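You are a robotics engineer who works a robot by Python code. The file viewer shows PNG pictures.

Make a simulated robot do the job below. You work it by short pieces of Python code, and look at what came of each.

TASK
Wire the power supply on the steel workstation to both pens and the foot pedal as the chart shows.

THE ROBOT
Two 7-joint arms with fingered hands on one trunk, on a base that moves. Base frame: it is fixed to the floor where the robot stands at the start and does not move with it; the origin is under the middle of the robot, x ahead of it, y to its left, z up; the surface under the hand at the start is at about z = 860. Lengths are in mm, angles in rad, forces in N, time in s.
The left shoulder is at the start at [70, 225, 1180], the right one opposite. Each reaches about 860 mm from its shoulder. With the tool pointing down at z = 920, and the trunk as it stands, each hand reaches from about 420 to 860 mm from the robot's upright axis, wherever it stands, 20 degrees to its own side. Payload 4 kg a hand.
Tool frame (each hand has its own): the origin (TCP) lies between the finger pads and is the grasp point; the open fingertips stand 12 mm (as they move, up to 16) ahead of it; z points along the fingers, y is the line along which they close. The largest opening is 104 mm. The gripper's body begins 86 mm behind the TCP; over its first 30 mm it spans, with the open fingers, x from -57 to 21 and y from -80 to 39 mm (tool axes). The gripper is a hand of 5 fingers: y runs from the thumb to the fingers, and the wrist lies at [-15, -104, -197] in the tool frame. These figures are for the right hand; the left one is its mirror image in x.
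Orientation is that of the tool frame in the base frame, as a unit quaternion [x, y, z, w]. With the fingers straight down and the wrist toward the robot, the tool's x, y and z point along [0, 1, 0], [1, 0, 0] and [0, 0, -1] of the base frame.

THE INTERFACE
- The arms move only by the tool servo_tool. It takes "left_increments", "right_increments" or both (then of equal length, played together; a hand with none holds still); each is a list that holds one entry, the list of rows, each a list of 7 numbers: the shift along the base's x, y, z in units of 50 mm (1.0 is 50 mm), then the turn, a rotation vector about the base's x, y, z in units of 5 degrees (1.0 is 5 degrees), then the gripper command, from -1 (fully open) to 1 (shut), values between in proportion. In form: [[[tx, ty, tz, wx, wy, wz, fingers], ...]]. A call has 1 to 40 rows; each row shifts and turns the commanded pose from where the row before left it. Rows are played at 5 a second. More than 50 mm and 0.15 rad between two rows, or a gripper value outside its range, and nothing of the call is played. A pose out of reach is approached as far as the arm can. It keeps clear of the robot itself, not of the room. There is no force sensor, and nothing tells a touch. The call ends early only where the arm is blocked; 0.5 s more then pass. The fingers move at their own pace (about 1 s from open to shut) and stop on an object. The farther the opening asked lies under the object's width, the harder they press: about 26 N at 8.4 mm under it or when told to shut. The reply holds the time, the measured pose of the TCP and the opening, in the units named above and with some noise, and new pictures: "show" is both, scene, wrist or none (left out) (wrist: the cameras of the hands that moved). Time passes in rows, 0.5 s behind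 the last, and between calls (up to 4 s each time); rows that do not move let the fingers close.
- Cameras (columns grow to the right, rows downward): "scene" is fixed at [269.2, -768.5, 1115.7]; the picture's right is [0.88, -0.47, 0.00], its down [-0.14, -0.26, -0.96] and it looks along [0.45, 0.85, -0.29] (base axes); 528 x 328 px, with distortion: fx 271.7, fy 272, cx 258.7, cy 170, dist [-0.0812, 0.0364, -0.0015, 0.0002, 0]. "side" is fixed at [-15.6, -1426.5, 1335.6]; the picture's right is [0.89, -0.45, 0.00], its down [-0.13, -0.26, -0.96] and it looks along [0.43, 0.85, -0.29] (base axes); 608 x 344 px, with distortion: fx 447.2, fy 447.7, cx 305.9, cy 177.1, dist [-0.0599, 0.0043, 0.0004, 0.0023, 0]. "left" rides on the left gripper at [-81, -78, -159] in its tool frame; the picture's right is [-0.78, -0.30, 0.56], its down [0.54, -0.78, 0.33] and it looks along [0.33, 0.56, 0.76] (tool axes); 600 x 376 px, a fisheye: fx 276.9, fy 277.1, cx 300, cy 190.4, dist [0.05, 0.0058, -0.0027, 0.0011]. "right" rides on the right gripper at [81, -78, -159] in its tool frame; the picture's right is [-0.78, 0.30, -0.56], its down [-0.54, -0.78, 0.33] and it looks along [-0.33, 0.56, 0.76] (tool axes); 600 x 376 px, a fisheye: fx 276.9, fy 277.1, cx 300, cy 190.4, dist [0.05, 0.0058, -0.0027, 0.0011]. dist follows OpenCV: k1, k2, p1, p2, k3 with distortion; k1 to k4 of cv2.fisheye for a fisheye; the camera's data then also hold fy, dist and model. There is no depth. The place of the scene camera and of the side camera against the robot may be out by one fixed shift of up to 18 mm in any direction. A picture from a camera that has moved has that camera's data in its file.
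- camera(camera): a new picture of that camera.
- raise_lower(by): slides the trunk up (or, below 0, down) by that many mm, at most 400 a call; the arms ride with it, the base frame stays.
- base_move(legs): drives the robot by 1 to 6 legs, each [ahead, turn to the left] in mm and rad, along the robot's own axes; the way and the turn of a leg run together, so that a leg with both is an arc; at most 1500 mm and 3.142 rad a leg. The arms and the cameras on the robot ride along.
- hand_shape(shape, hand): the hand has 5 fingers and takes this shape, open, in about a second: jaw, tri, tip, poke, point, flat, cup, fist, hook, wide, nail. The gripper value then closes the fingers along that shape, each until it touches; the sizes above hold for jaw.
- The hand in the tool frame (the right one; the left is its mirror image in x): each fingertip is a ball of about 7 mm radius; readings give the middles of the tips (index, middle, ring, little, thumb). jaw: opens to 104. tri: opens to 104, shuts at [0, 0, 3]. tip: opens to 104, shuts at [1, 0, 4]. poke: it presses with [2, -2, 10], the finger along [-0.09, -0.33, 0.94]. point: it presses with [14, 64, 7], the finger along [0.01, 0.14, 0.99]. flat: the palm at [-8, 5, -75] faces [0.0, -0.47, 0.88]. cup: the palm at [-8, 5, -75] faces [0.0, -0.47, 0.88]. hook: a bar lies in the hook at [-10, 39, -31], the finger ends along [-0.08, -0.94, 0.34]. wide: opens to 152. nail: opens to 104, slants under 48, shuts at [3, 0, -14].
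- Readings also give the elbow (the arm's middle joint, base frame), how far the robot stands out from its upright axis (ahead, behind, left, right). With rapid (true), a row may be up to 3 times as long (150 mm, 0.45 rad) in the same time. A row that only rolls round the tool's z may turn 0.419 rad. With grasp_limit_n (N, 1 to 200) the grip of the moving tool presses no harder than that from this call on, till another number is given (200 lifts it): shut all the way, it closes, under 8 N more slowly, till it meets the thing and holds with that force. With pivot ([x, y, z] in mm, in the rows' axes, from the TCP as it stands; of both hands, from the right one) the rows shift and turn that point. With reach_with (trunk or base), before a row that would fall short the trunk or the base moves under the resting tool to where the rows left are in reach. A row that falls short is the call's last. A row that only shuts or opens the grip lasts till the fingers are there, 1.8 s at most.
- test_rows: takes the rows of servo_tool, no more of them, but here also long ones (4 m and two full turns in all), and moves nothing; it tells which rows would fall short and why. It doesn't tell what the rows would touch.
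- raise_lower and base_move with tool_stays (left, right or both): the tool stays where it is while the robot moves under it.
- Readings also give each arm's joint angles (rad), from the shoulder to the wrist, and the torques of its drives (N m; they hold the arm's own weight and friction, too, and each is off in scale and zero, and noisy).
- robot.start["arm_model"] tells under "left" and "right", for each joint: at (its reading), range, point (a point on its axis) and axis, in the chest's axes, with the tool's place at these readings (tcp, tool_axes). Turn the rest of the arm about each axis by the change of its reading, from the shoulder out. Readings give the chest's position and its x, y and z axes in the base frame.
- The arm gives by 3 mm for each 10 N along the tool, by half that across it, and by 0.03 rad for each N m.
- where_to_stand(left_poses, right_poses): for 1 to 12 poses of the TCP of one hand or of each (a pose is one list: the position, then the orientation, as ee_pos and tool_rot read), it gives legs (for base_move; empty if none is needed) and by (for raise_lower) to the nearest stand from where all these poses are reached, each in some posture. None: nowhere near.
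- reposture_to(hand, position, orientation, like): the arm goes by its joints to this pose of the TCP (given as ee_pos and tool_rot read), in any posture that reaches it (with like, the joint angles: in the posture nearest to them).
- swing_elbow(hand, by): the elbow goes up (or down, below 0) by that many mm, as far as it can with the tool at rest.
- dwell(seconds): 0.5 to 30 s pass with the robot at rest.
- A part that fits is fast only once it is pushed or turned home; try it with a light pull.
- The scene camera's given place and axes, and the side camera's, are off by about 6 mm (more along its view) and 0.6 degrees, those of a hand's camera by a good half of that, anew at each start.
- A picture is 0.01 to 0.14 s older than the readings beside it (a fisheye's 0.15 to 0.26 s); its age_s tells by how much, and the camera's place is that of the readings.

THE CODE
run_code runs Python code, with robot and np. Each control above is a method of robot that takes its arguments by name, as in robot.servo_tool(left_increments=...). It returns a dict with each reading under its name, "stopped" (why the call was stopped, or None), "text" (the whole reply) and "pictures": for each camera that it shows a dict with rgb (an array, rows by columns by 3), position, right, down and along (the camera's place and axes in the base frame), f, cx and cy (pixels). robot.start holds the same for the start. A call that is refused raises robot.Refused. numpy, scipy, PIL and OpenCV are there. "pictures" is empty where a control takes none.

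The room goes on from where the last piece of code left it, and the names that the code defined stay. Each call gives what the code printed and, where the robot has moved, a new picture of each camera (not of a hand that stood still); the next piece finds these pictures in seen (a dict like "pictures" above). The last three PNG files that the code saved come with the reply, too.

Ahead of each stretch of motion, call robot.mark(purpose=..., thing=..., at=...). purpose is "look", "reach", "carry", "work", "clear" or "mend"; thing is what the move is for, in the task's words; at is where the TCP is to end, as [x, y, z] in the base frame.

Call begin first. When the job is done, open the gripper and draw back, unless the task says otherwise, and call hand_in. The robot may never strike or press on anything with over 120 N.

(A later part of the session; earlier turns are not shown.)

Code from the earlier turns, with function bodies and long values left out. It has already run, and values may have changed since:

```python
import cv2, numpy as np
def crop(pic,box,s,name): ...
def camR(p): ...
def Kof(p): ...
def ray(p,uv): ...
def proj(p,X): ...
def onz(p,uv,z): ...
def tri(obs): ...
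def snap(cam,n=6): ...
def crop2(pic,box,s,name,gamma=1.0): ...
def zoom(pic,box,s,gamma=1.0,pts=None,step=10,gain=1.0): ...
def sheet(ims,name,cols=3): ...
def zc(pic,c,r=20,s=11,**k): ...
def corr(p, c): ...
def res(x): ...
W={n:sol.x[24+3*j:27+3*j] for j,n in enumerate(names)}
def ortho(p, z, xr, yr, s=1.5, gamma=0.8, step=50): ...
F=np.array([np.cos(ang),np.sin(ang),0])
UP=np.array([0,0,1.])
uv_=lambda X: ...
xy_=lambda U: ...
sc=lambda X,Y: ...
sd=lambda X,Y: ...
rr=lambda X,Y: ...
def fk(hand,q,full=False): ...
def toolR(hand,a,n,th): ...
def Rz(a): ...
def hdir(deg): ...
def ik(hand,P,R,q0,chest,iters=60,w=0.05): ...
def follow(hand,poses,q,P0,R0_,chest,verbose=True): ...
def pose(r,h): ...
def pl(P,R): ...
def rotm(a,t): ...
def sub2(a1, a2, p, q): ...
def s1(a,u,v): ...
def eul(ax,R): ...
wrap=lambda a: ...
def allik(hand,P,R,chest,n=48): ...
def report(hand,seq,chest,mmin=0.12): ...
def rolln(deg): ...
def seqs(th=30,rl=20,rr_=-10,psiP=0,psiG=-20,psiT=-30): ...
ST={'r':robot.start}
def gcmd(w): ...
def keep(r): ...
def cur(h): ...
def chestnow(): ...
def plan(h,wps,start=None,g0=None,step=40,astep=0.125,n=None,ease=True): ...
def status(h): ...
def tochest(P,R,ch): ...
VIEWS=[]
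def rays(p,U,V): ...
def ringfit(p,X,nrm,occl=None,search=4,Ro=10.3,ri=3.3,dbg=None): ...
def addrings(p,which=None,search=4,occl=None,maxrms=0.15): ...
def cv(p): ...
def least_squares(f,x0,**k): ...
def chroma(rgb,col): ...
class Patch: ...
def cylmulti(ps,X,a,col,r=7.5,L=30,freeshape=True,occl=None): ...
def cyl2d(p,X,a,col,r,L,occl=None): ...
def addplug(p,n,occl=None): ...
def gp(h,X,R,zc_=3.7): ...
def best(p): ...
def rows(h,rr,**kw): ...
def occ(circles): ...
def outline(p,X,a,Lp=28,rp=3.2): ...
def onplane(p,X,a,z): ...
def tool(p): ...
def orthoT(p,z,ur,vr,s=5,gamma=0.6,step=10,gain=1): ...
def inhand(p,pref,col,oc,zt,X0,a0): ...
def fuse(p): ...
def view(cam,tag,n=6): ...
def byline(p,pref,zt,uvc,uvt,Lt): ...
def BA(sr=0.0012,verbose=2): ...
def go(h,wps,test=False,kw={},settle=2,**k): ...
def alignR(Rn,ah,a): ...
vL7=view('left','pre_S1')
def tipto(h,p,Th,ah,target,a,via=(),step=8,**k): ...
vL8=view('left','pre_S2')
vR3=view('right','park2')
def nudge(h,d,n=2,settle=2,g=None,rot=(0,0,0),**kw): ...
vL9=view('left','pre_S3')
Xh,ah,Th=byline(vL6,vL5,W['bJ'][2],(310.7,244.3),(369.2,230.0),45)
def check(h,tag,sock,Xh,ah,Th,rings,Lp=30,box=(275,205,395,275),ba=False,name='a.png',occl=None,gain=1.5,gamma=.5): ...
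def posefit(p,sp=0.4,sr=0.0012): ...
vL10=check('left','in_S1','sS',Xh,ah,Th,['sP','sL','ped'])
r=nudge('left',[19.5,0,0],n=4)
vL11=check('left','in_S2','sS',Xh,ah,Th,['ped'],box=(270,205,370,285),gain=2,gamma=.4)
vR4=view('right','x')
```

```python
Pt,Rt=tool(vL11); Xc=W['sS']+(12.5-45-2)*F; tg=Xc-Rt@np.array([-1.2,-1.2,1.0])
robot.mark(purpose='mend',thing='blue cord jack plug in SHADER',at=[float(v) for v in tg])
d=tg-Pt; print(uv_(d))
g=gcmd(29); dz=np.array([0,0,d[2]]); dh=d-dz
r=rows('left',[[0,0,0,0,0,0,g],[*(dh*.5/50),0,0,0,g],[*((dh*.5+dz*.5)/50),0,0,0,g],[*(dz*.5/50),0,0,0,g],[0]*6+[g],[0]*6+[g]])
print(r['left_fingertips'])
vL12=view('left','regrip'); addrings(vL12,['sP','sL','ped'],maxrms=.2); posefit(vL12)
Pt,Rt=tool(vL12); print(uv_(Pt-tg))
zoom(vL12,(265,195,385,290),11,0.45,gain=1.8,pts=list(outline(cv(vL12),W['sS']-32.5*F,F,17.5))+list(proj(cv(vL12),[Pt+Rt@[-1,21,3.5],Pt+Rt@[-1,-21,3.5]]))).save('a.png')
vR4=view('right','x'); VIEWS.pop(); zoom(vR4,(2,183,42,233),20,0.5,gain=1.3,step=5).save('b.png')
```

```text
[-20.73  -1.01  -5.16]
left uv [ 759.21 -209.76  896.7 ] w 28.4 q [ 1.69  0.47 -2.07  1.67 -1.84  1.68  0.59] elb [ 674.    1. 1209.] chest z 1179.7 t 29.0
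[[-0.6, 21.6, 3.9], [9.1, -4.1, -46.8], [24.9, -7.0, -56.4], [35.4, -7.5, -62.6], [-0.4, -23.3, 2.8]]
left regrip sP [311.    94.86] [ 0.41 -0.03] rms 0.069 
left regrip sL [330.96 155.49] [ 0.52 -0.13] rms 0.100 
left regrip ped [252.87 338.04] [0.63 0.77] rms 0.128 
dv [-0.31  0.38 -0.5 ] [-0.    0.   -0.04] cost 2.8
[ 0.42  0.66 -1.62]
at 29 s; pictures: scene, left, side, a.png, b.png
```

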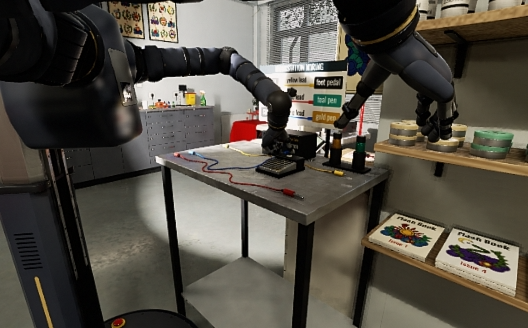

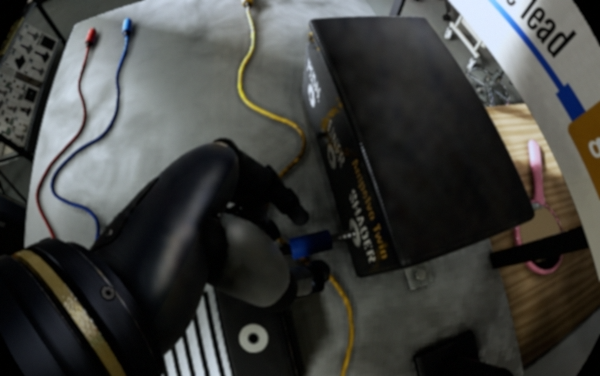

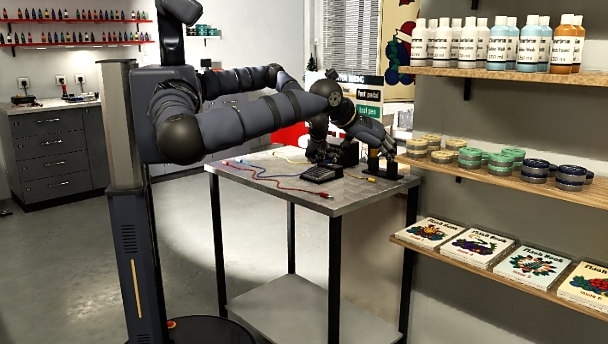

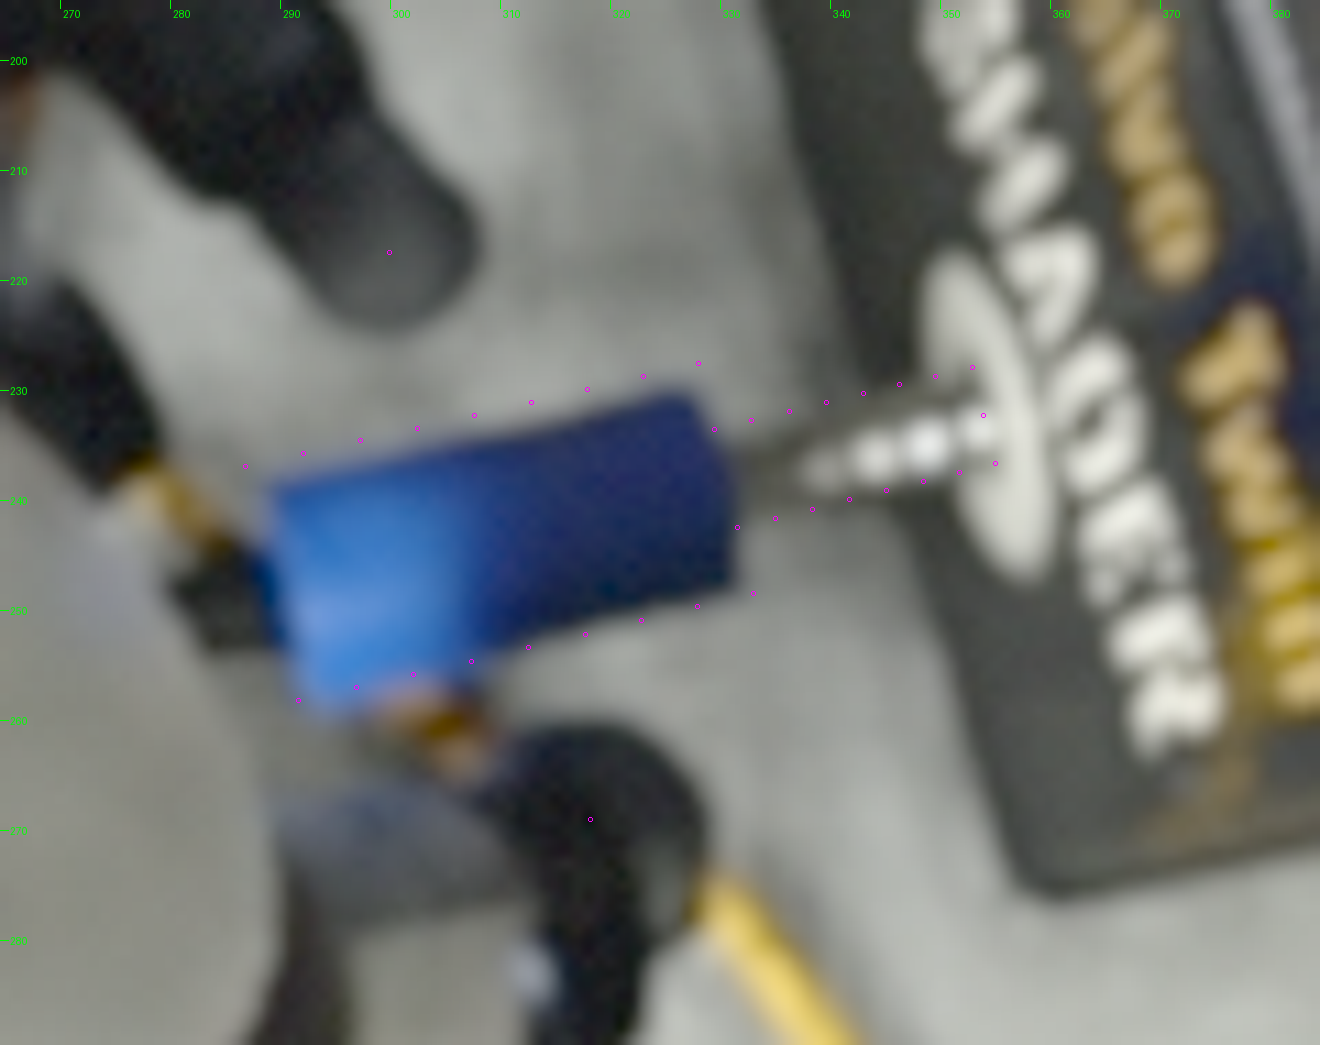

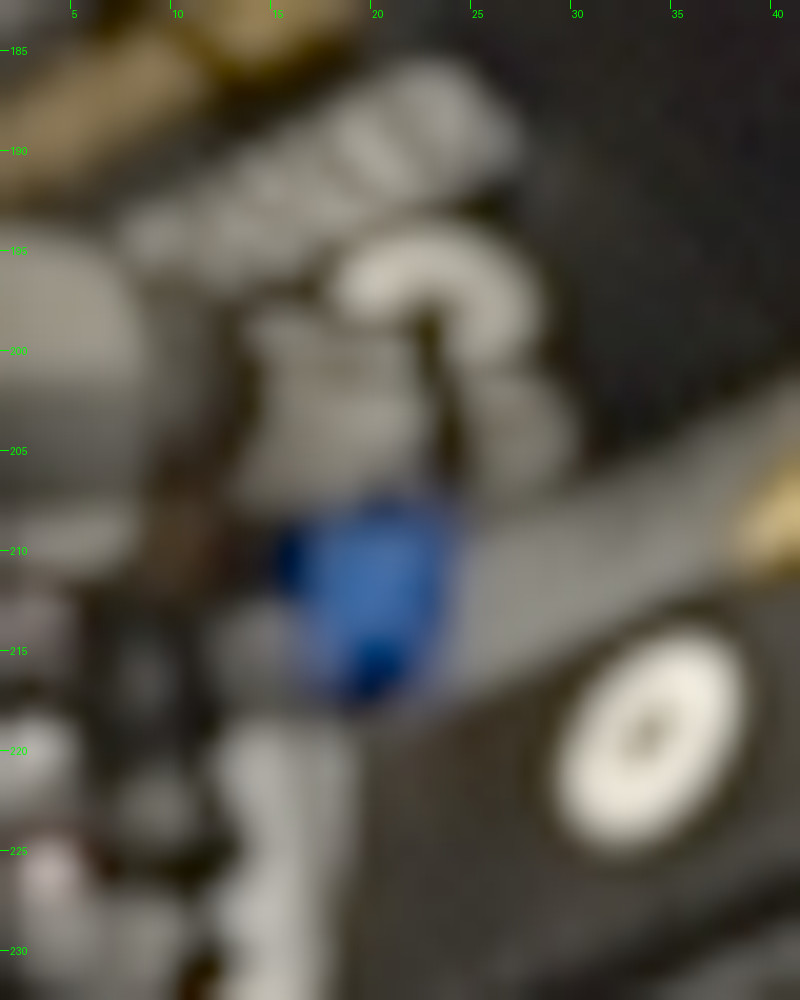

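```python
r=rows('left',[[0,0,0,0,0,0,1],[0]*6+[1]])
print(r['left_fingertips'],r['left_joint torques'])
vL13=view('left','regrip2'); addrings(vL13,['sP','sL','ped'],maxrms=.2); posefit(vL13)
Pt,Rt=tool(vL13); print(uv_(Pt),(W['sS']-32.5*F-Pt)@Rt)
zoom(vL13,(265,195,385,290),11,0.45,gain=1.8,pts=list(outline(cv(vL13),W['sS']-32.5*F,F,17.5))+list(proj(cv(vL13),vL13['tcp']+vL13['tips']@Rt.T))).save('a.png')
vR4=view('right','x'); VIEWS.pop(); zoom(vR4,(2,183,42,233),20,0.5,gain=1.3,step=5).save('b.png')
```

```text
left uv [ 759.47 -209.95  896.9 ] w 8.1 q [ 1.69  0.47 -2.07  1.67 -1.84  1.68  0.59] elb [ 674.    1. 1209.] chest z 1179.7 t 30.7
[[-1.0, 9.4, 3.6], [9.5, -3.5, -54.4], [25.7, -7.5, -61.3], [36.0, -8.6, -67.3], [1.1, -14.3, 1.5]] [16.42, -1.0, 5.04, -0.14, -0.25, 0.46, -0.11]
left regrip2 sP [310.7   95.27] [0.21 0.4 ] rms 0.064 
left regrip2 sL [330.32 155.88] [0.11 0.3 ] rms 0.088 
left regrip2 ped [251.84 338.53] [0.1  1.59] rms 0.125 
dv [ 0.09  0.79 -0.59] [ 0.01  0.   -0.03] cost 6.2
[ 759.37 -209.45  896.31] [-2.67 -2.52  0.46]
at 31 s; pictures: scene, left, side, a.png, b.png
```

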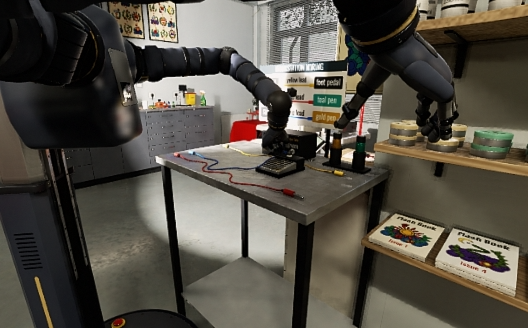

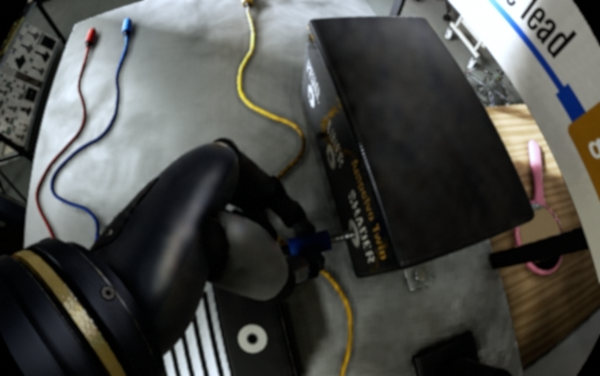

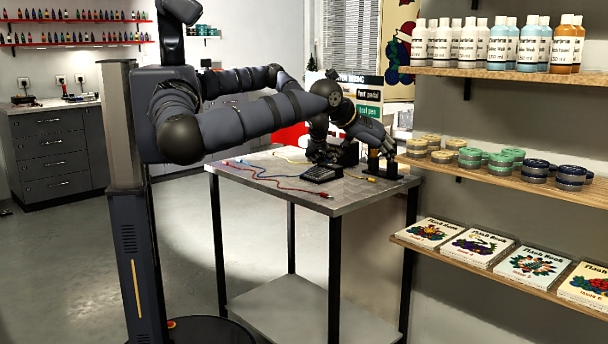

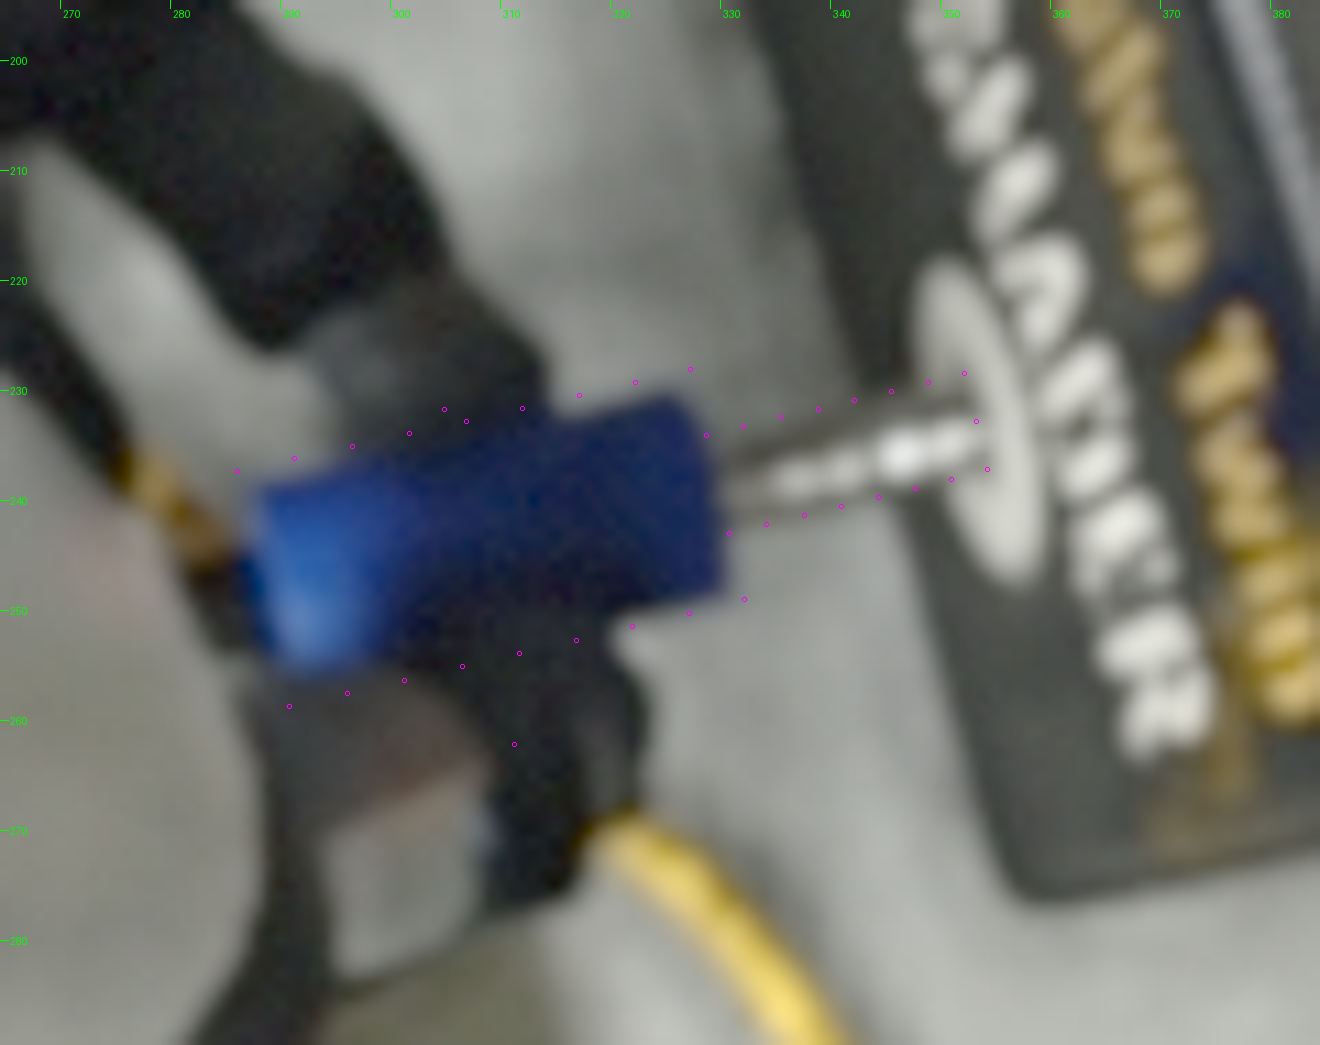

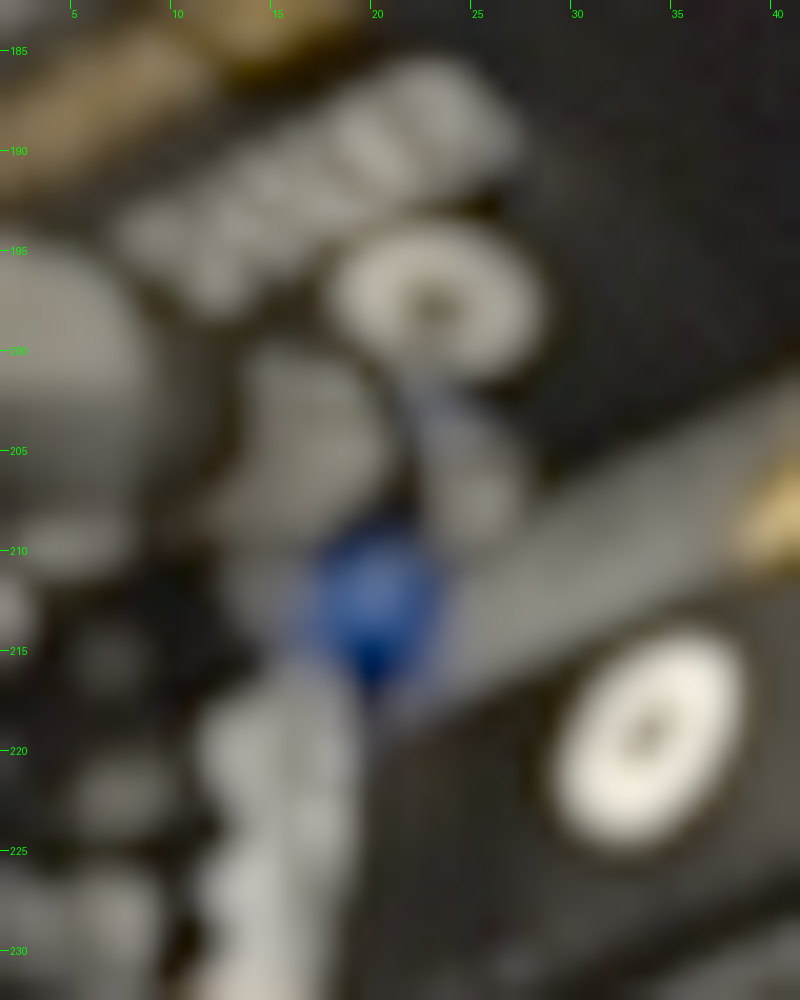

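```python
robot.mark(purpose='work',thing='blue cord jack plug into SHADER',at=[float(v) for v in Pt+18*F])
r=nudge('left',[10,0.4,0],n=3); print(r['left_joint torques'],r['left_fingertips'])
vL14=view('left','in_S3'); addrings(vL14,['sP','sL','ped'],maxrms=.2); posefit(vL14)
Pt,Rt=tool(vL14); print(uv_(Pt))
zoom(vL14,(265,195,385,290),11,0.45,gain=1.8,pts=list(outline(cv(vL14),W['sS']-22.5*F,F,7.5))).save('a.png')
vR4=view('right','x'); VIEWS.pop(); zoom(vR4,(2,183,42,233),20,0.5,gain=1.3,step=5).save('b.png')
```

```text
left uv [ 766.38 -209.54  896.5 ] w 7.8 q [ 1.69  0.47 -2.07  1.64 -1.84  1.68  0.56] elb [ 674.    1. 1209.] chest z 1179.1 t 31.9
[17.41, 0.61, 5.15, -1.79, -1.13, 0.52, 0.0] [[-1.0, 9.4, 3.6], [9.0, -1.3, -57.8], [25.4, -4.8, -64.1], [37.4, -6.4, -70.5], [1.1, -14.3, 1.5]]
left in_S3 sP [302.66  95.89] [-0.25 -0.31] rms 0.060 
left in_S3 sL [321.5  156.64] [-0.49 -0.93] rms 0.102 
left in_S3 ped [241.53 339.59] [ 0.12 -0.78] rms 0.134 
dv [-0.05 -0.6   0.04] [ 0.02  0.01 -0.09] cost 5.4
[ 766.14 -210.05  896.16]
at 32 s; pictures: scene, left, side, a.png, b.png
```

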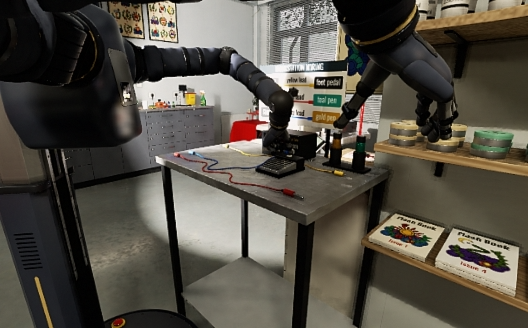

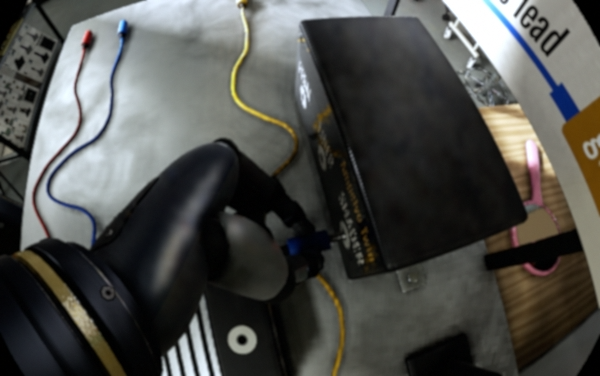

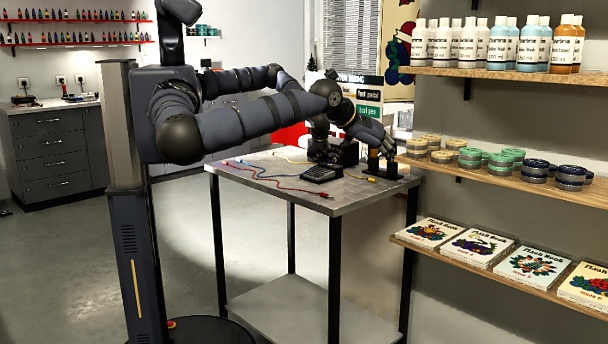

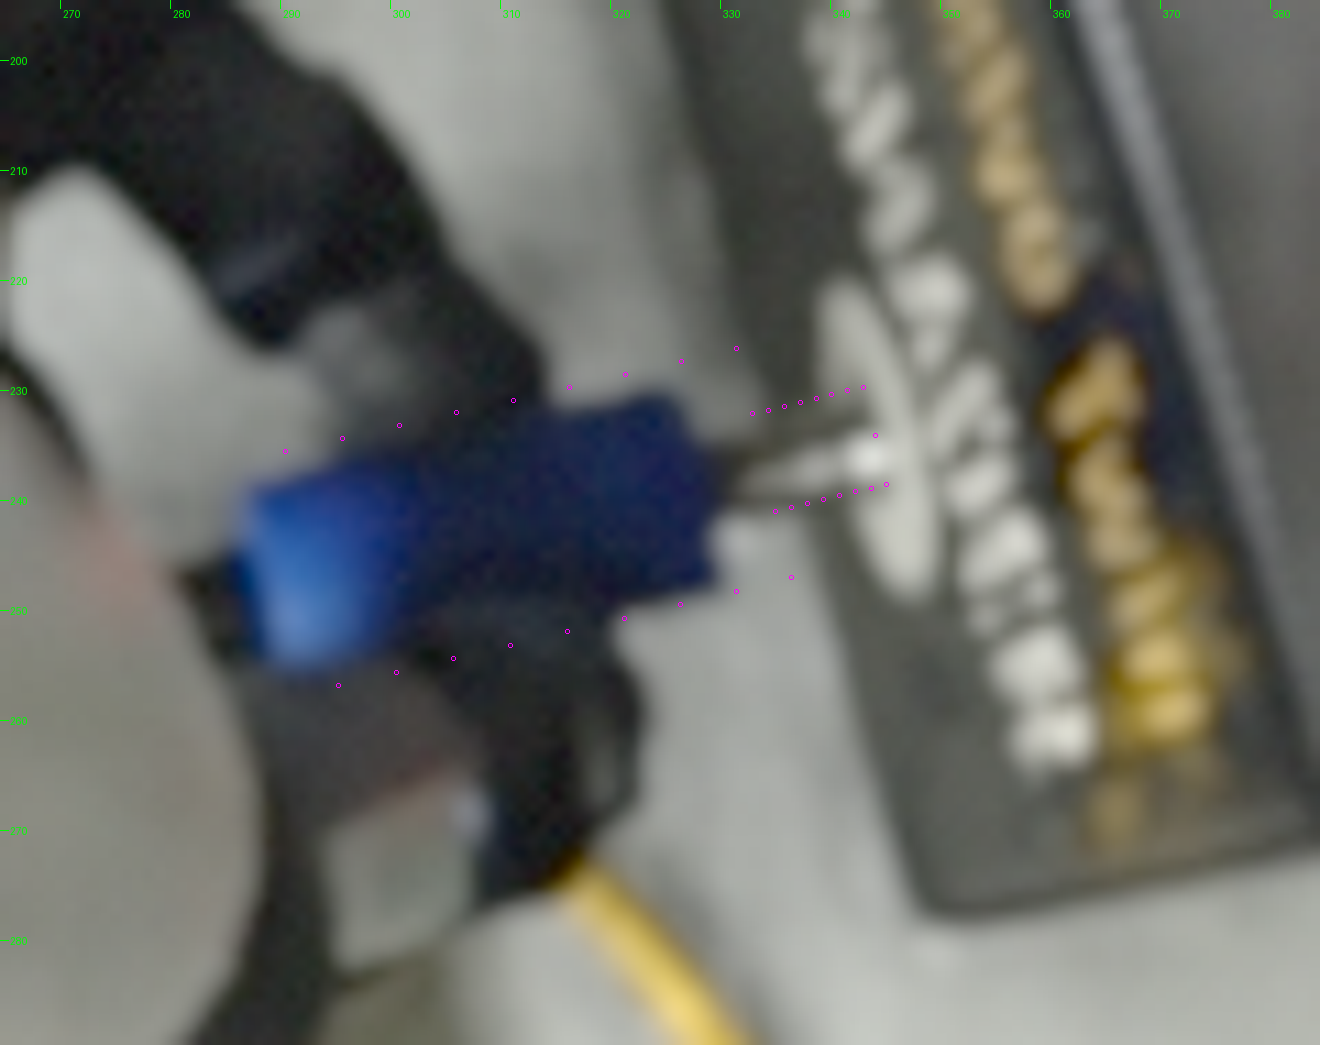

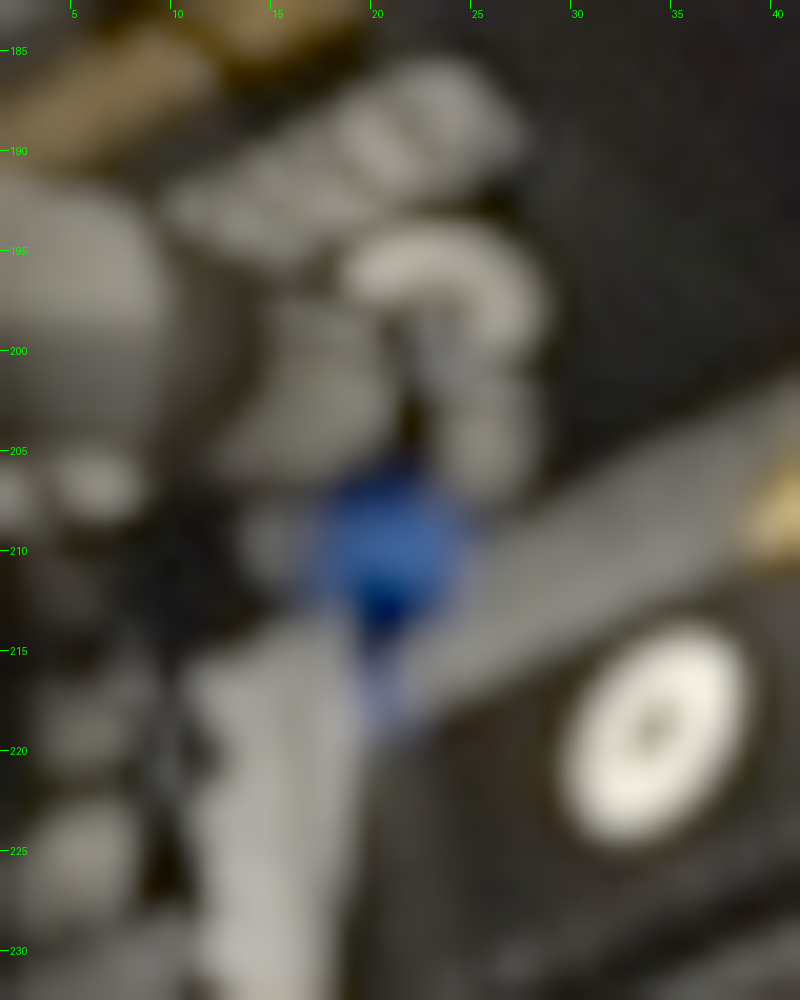

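```python
r=nudge('left',[14,0.3,0],n=4); print(r['left_joint torques'],r['left_fingertips'])
vL15=view('left','in_S4'); addrings(vL15,['ped'],maxrms=.2); posefit(vL15)
Pt,Rt=tool(vL15); print(uv_(Pt))
zoom(vL15,(265,195,385,290),11,0.45,gain=1.8,pts=list(outline(cv(vL15),W['sS']-14.75*F,F,0))).save('a.png')
vR4=view('right','x'); VIEWS.pop(); zoom(vR4,(2,183,42,233),20,0.5,gain=1.3,step=5).save('b.png')
```

```text
left uv [ 777.74 -208.29  896.1 ] w 8.0 q [ 1.69  0.47 -2.08  1.61 -1.84  1.66  0.52] elb [ 675.    4. 1204.] chest z 1179.6 t 33.2
[18.34, 1.4, 4.79, -3.48, -2.2, 0.5, 0.1] [[-1.0, 9.4, 3.6], [9.0, -1.3, -57.8], [24.9, -5.2, -66.0], [37.4, -6.4, -70.5], [1.1, -14.3, 1.5]]
left in_S4 ped [225.22 342.57] [ 0.56 -0.94] rms 0.127 
dv [-0.43 -0.48  0.18] [-0.  0.  0.] cost 1.5
[ 777.19 -209.67  897.19]
at 33 s; pictures: scene, left, side, a.png, b.png
```

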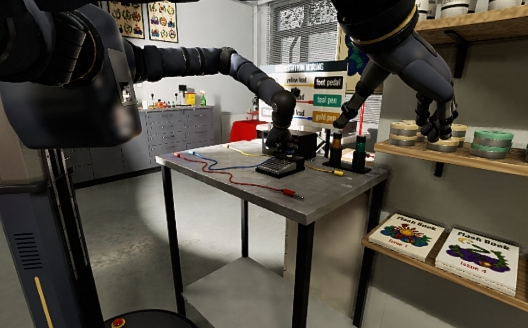

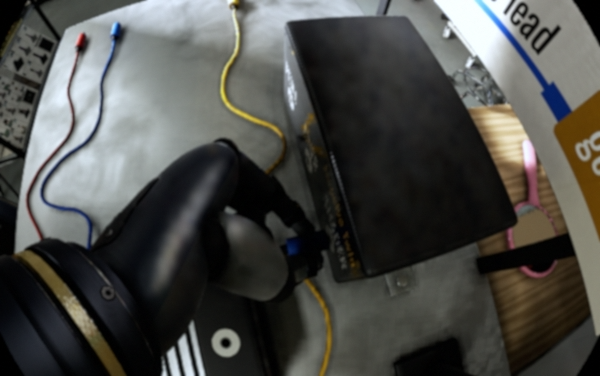

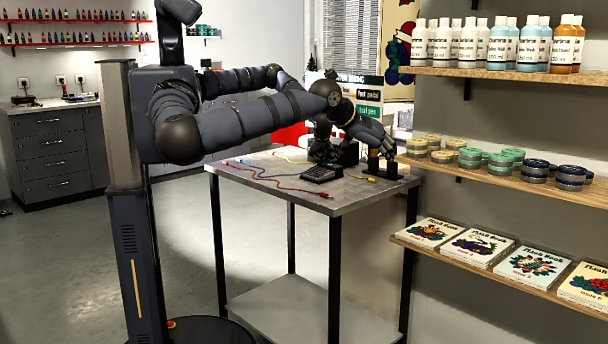

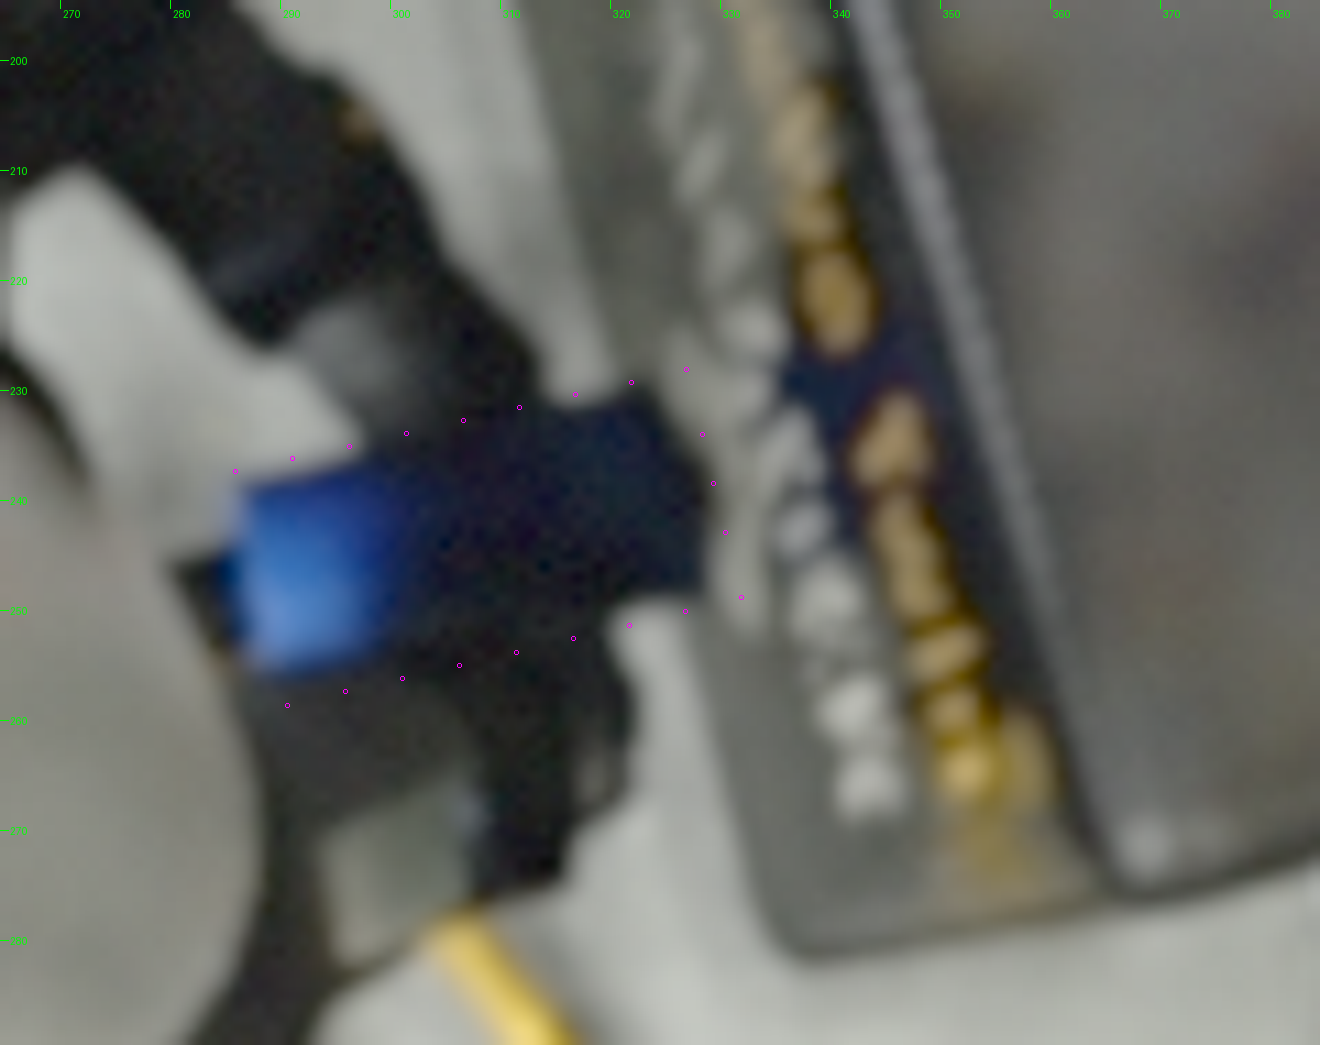

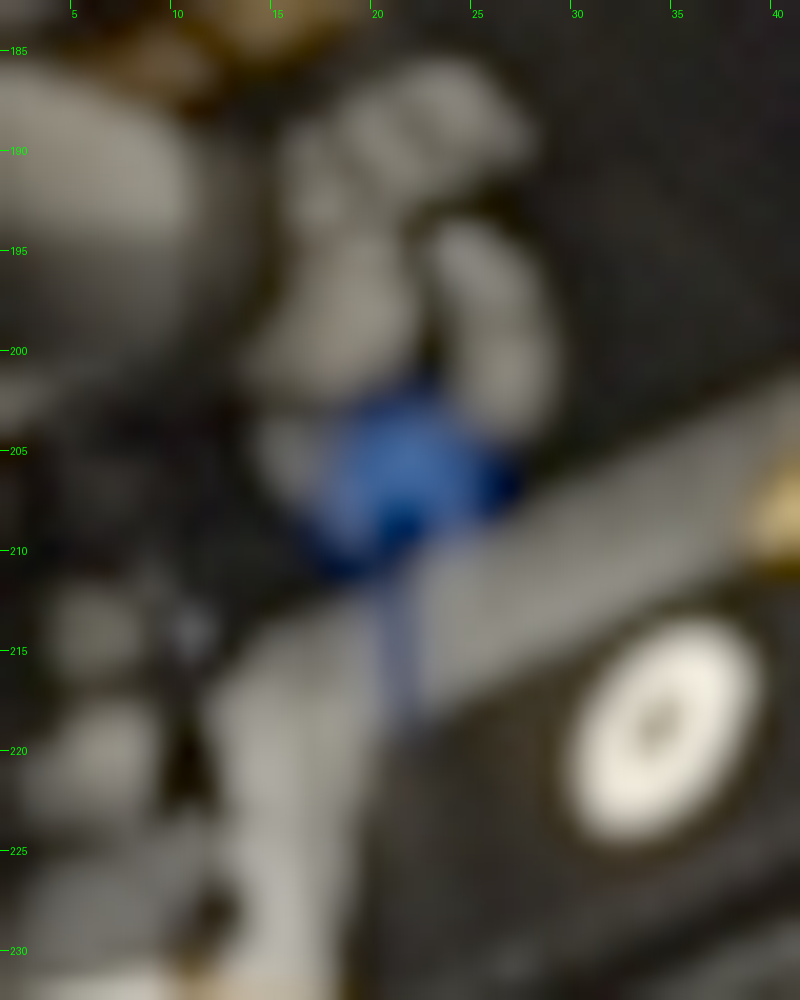

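```python
def force(h,tau0,r=None):
    r=r or ST['r']; q=np.array(r[h+'_joint angles']); p,R,pts,axs=fk(h,q,True); J=np.cross(axs,p-pts)/1000
    w=np.array([1,1,1,1,2,2,2.])
    f=np.linalg.lstsq(J*w[:,None],(np.array(r[h+'_joint torques'])-tau0)*w,rcond=None)[0]; return uv_(Rz(chestnow()[3])@f)
tau0=np.array([16.42,-1.0,5.04,-0.14,-0.25,0.46,-0.11]); print('force',force('left',tau0))
r=nudge('left',[3,0,0],n=1); print(r['left_joint torques'],r['left_fingertips'],'force',force('left',tau0))
vL16=view('left','in_S5'); addrings(vL16,['ped'],maxrms=.2); posefit(vL16)
Pt,Rt=tool(vL16); print(uv_(Pt))
sheet([zoom(p,(275,215,355,275),14,0.45,gain=1.8,pts=list(outline(cv(p),W['sS']-14.75*F,F,0))) for p in (vL15,vL16)],'a.png',1)
vR5=view('right','x'); VIEWS.pop(); sheet([zoom(p,(2,183,42,233),16,0.5,gain=1.3,step=5) for p in (vR4,vR5)],'b.png',2)
```

```text
force [10.49 -0.91 -0.94]
left uv [ 780.46 -209.32  896.4 ] w 8.0 q [ 1.69  0.47 -2.08  1.59 -1.84  1.66  0.51] elb [ 675.    3. 1206.] chest z 1179.6 t 33.9
[19.55, 2.56, 4.71, -4.18, -2.66, 0.56, 0.18] [[-1.0, 9.4, 3.6], [9.0, -1.3, -57.8], [24.9, -5.2, -66.0], [37.4, -6.4, -70.5], [1.0, -13.3, 1.4]] force [12.99 -0.5   0.04]
left in_S5 ped [221.52 343.04] [ 0.08 -0.31] rms 0.133 
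dv [-0.08 -0.17  0.04] [-0.  0.  0.] cost 0.1
[ 779.49 -209.96  896.49]
at 34 s; pictures: scene, side, a.png, b.png
```

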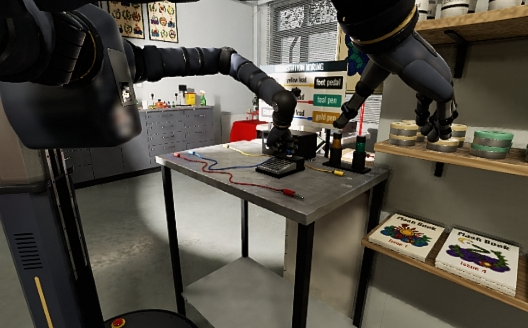

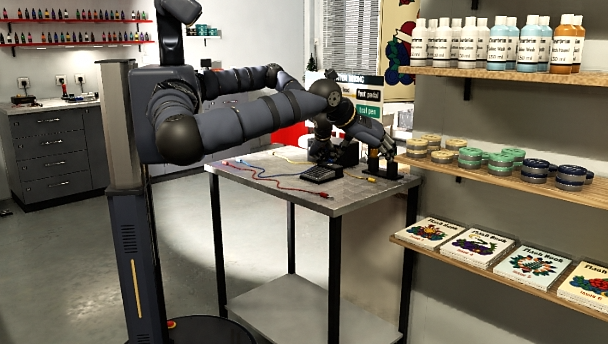

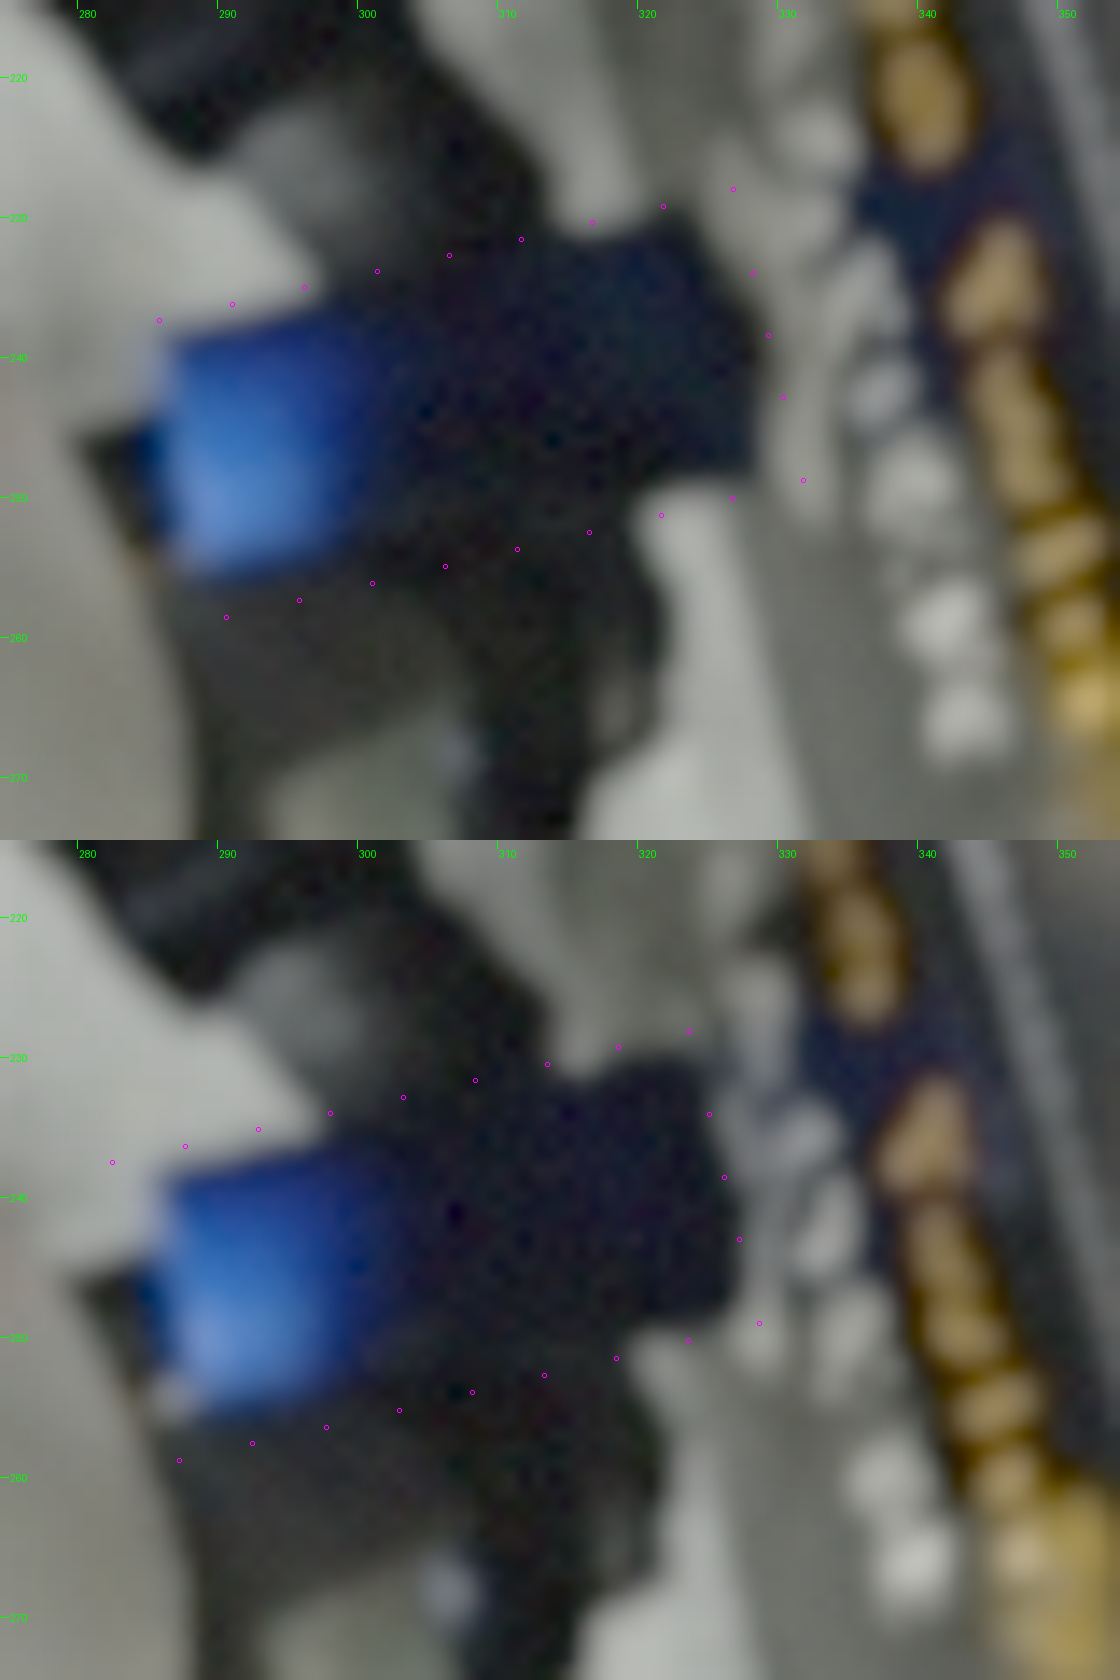

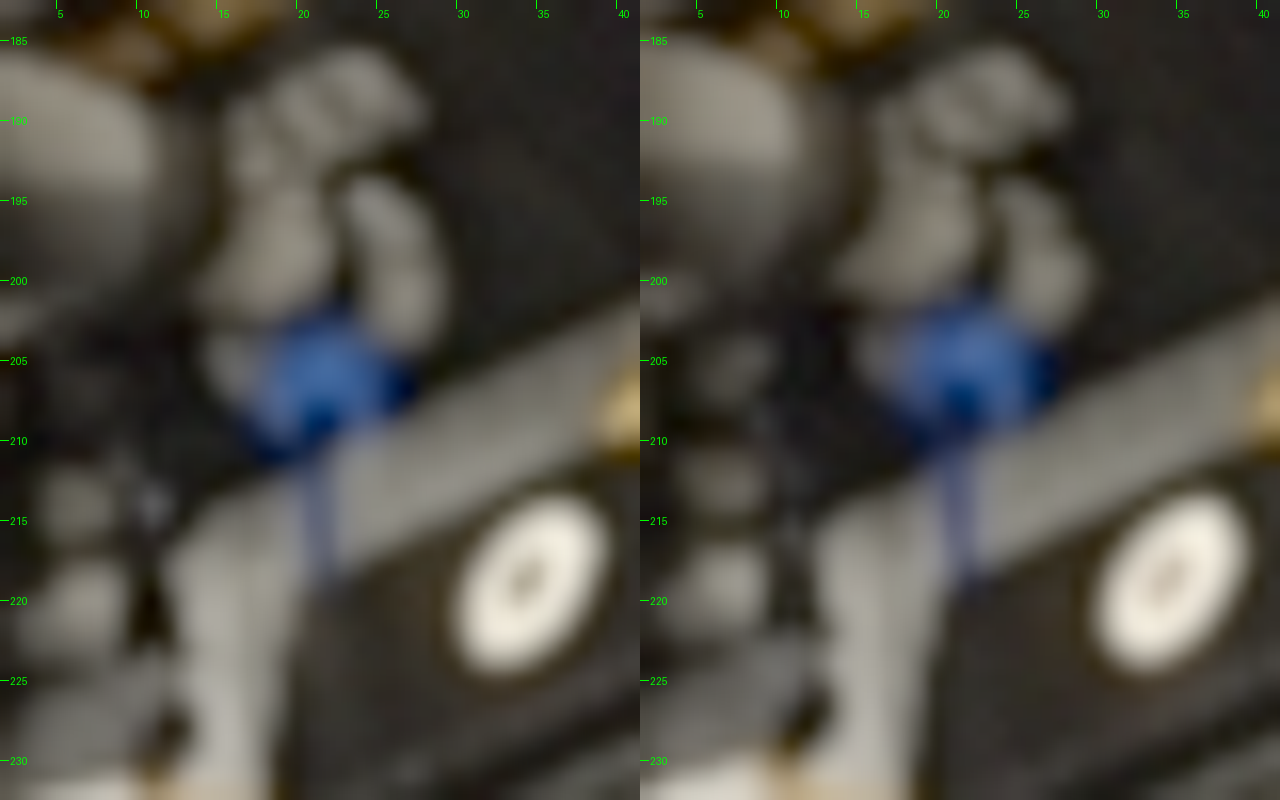

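```python
r=nudge('left',[4,0,0],n=1); print(r['left_joint torques'],r['left_fingertips'],'force',force('left',tau0))
vL17=view('left','in_S6'); addrings(vL17,['ped'],maxrms=.2); posefit(vL17)
Pt,Rt=tool(vL17); print(uv_(Pt))
sheet([zoom(p,(275,215,355,275),14,0.45,gain=1.8,pts=list(outline(cv(p),W['sS']-14.75*F,F,0))) for p in (vL16,vL17)],'a.png',1)
vR6=view('right','x'); VIEWS.pop(); sheet([zoom(p,(2,183,42,233),16,0.5,gain=1.3,step=5) for p in (vR5,vR6)],'b.png',2)
```

```text
left uv [ 781.23 -209.87  896.1 ] w 8.1 q [ 1.69  0.47 -2.08  1.59 -1.84  1.66  0.5 ] elb [ 676.   -0. 1207.] chest z 1180.0 t 34.6
[20.79, 2.96, 4.65, -5.43, -3.52, 0.34, 0.22] [[-1.1, 9.9, 3.7], [9.0, -1.3, -57.8], [24.9, -5.2, -66.0], [37.4, -6.4, -70.5], [1.6, -12.5, 2.4]] force [17.15 -1.87 -0.09]
left in_S6 ped [220.53 342.68] [ 1.25 -0.3 ] rms 0.136 
dv [-0.73 -0.05  0.21] [-0.01  0.   -0.02] cost 2.0
[ 780.26 -210.38  896.51]
at 35 s; pictures: scene, side, a.png, b.png
```

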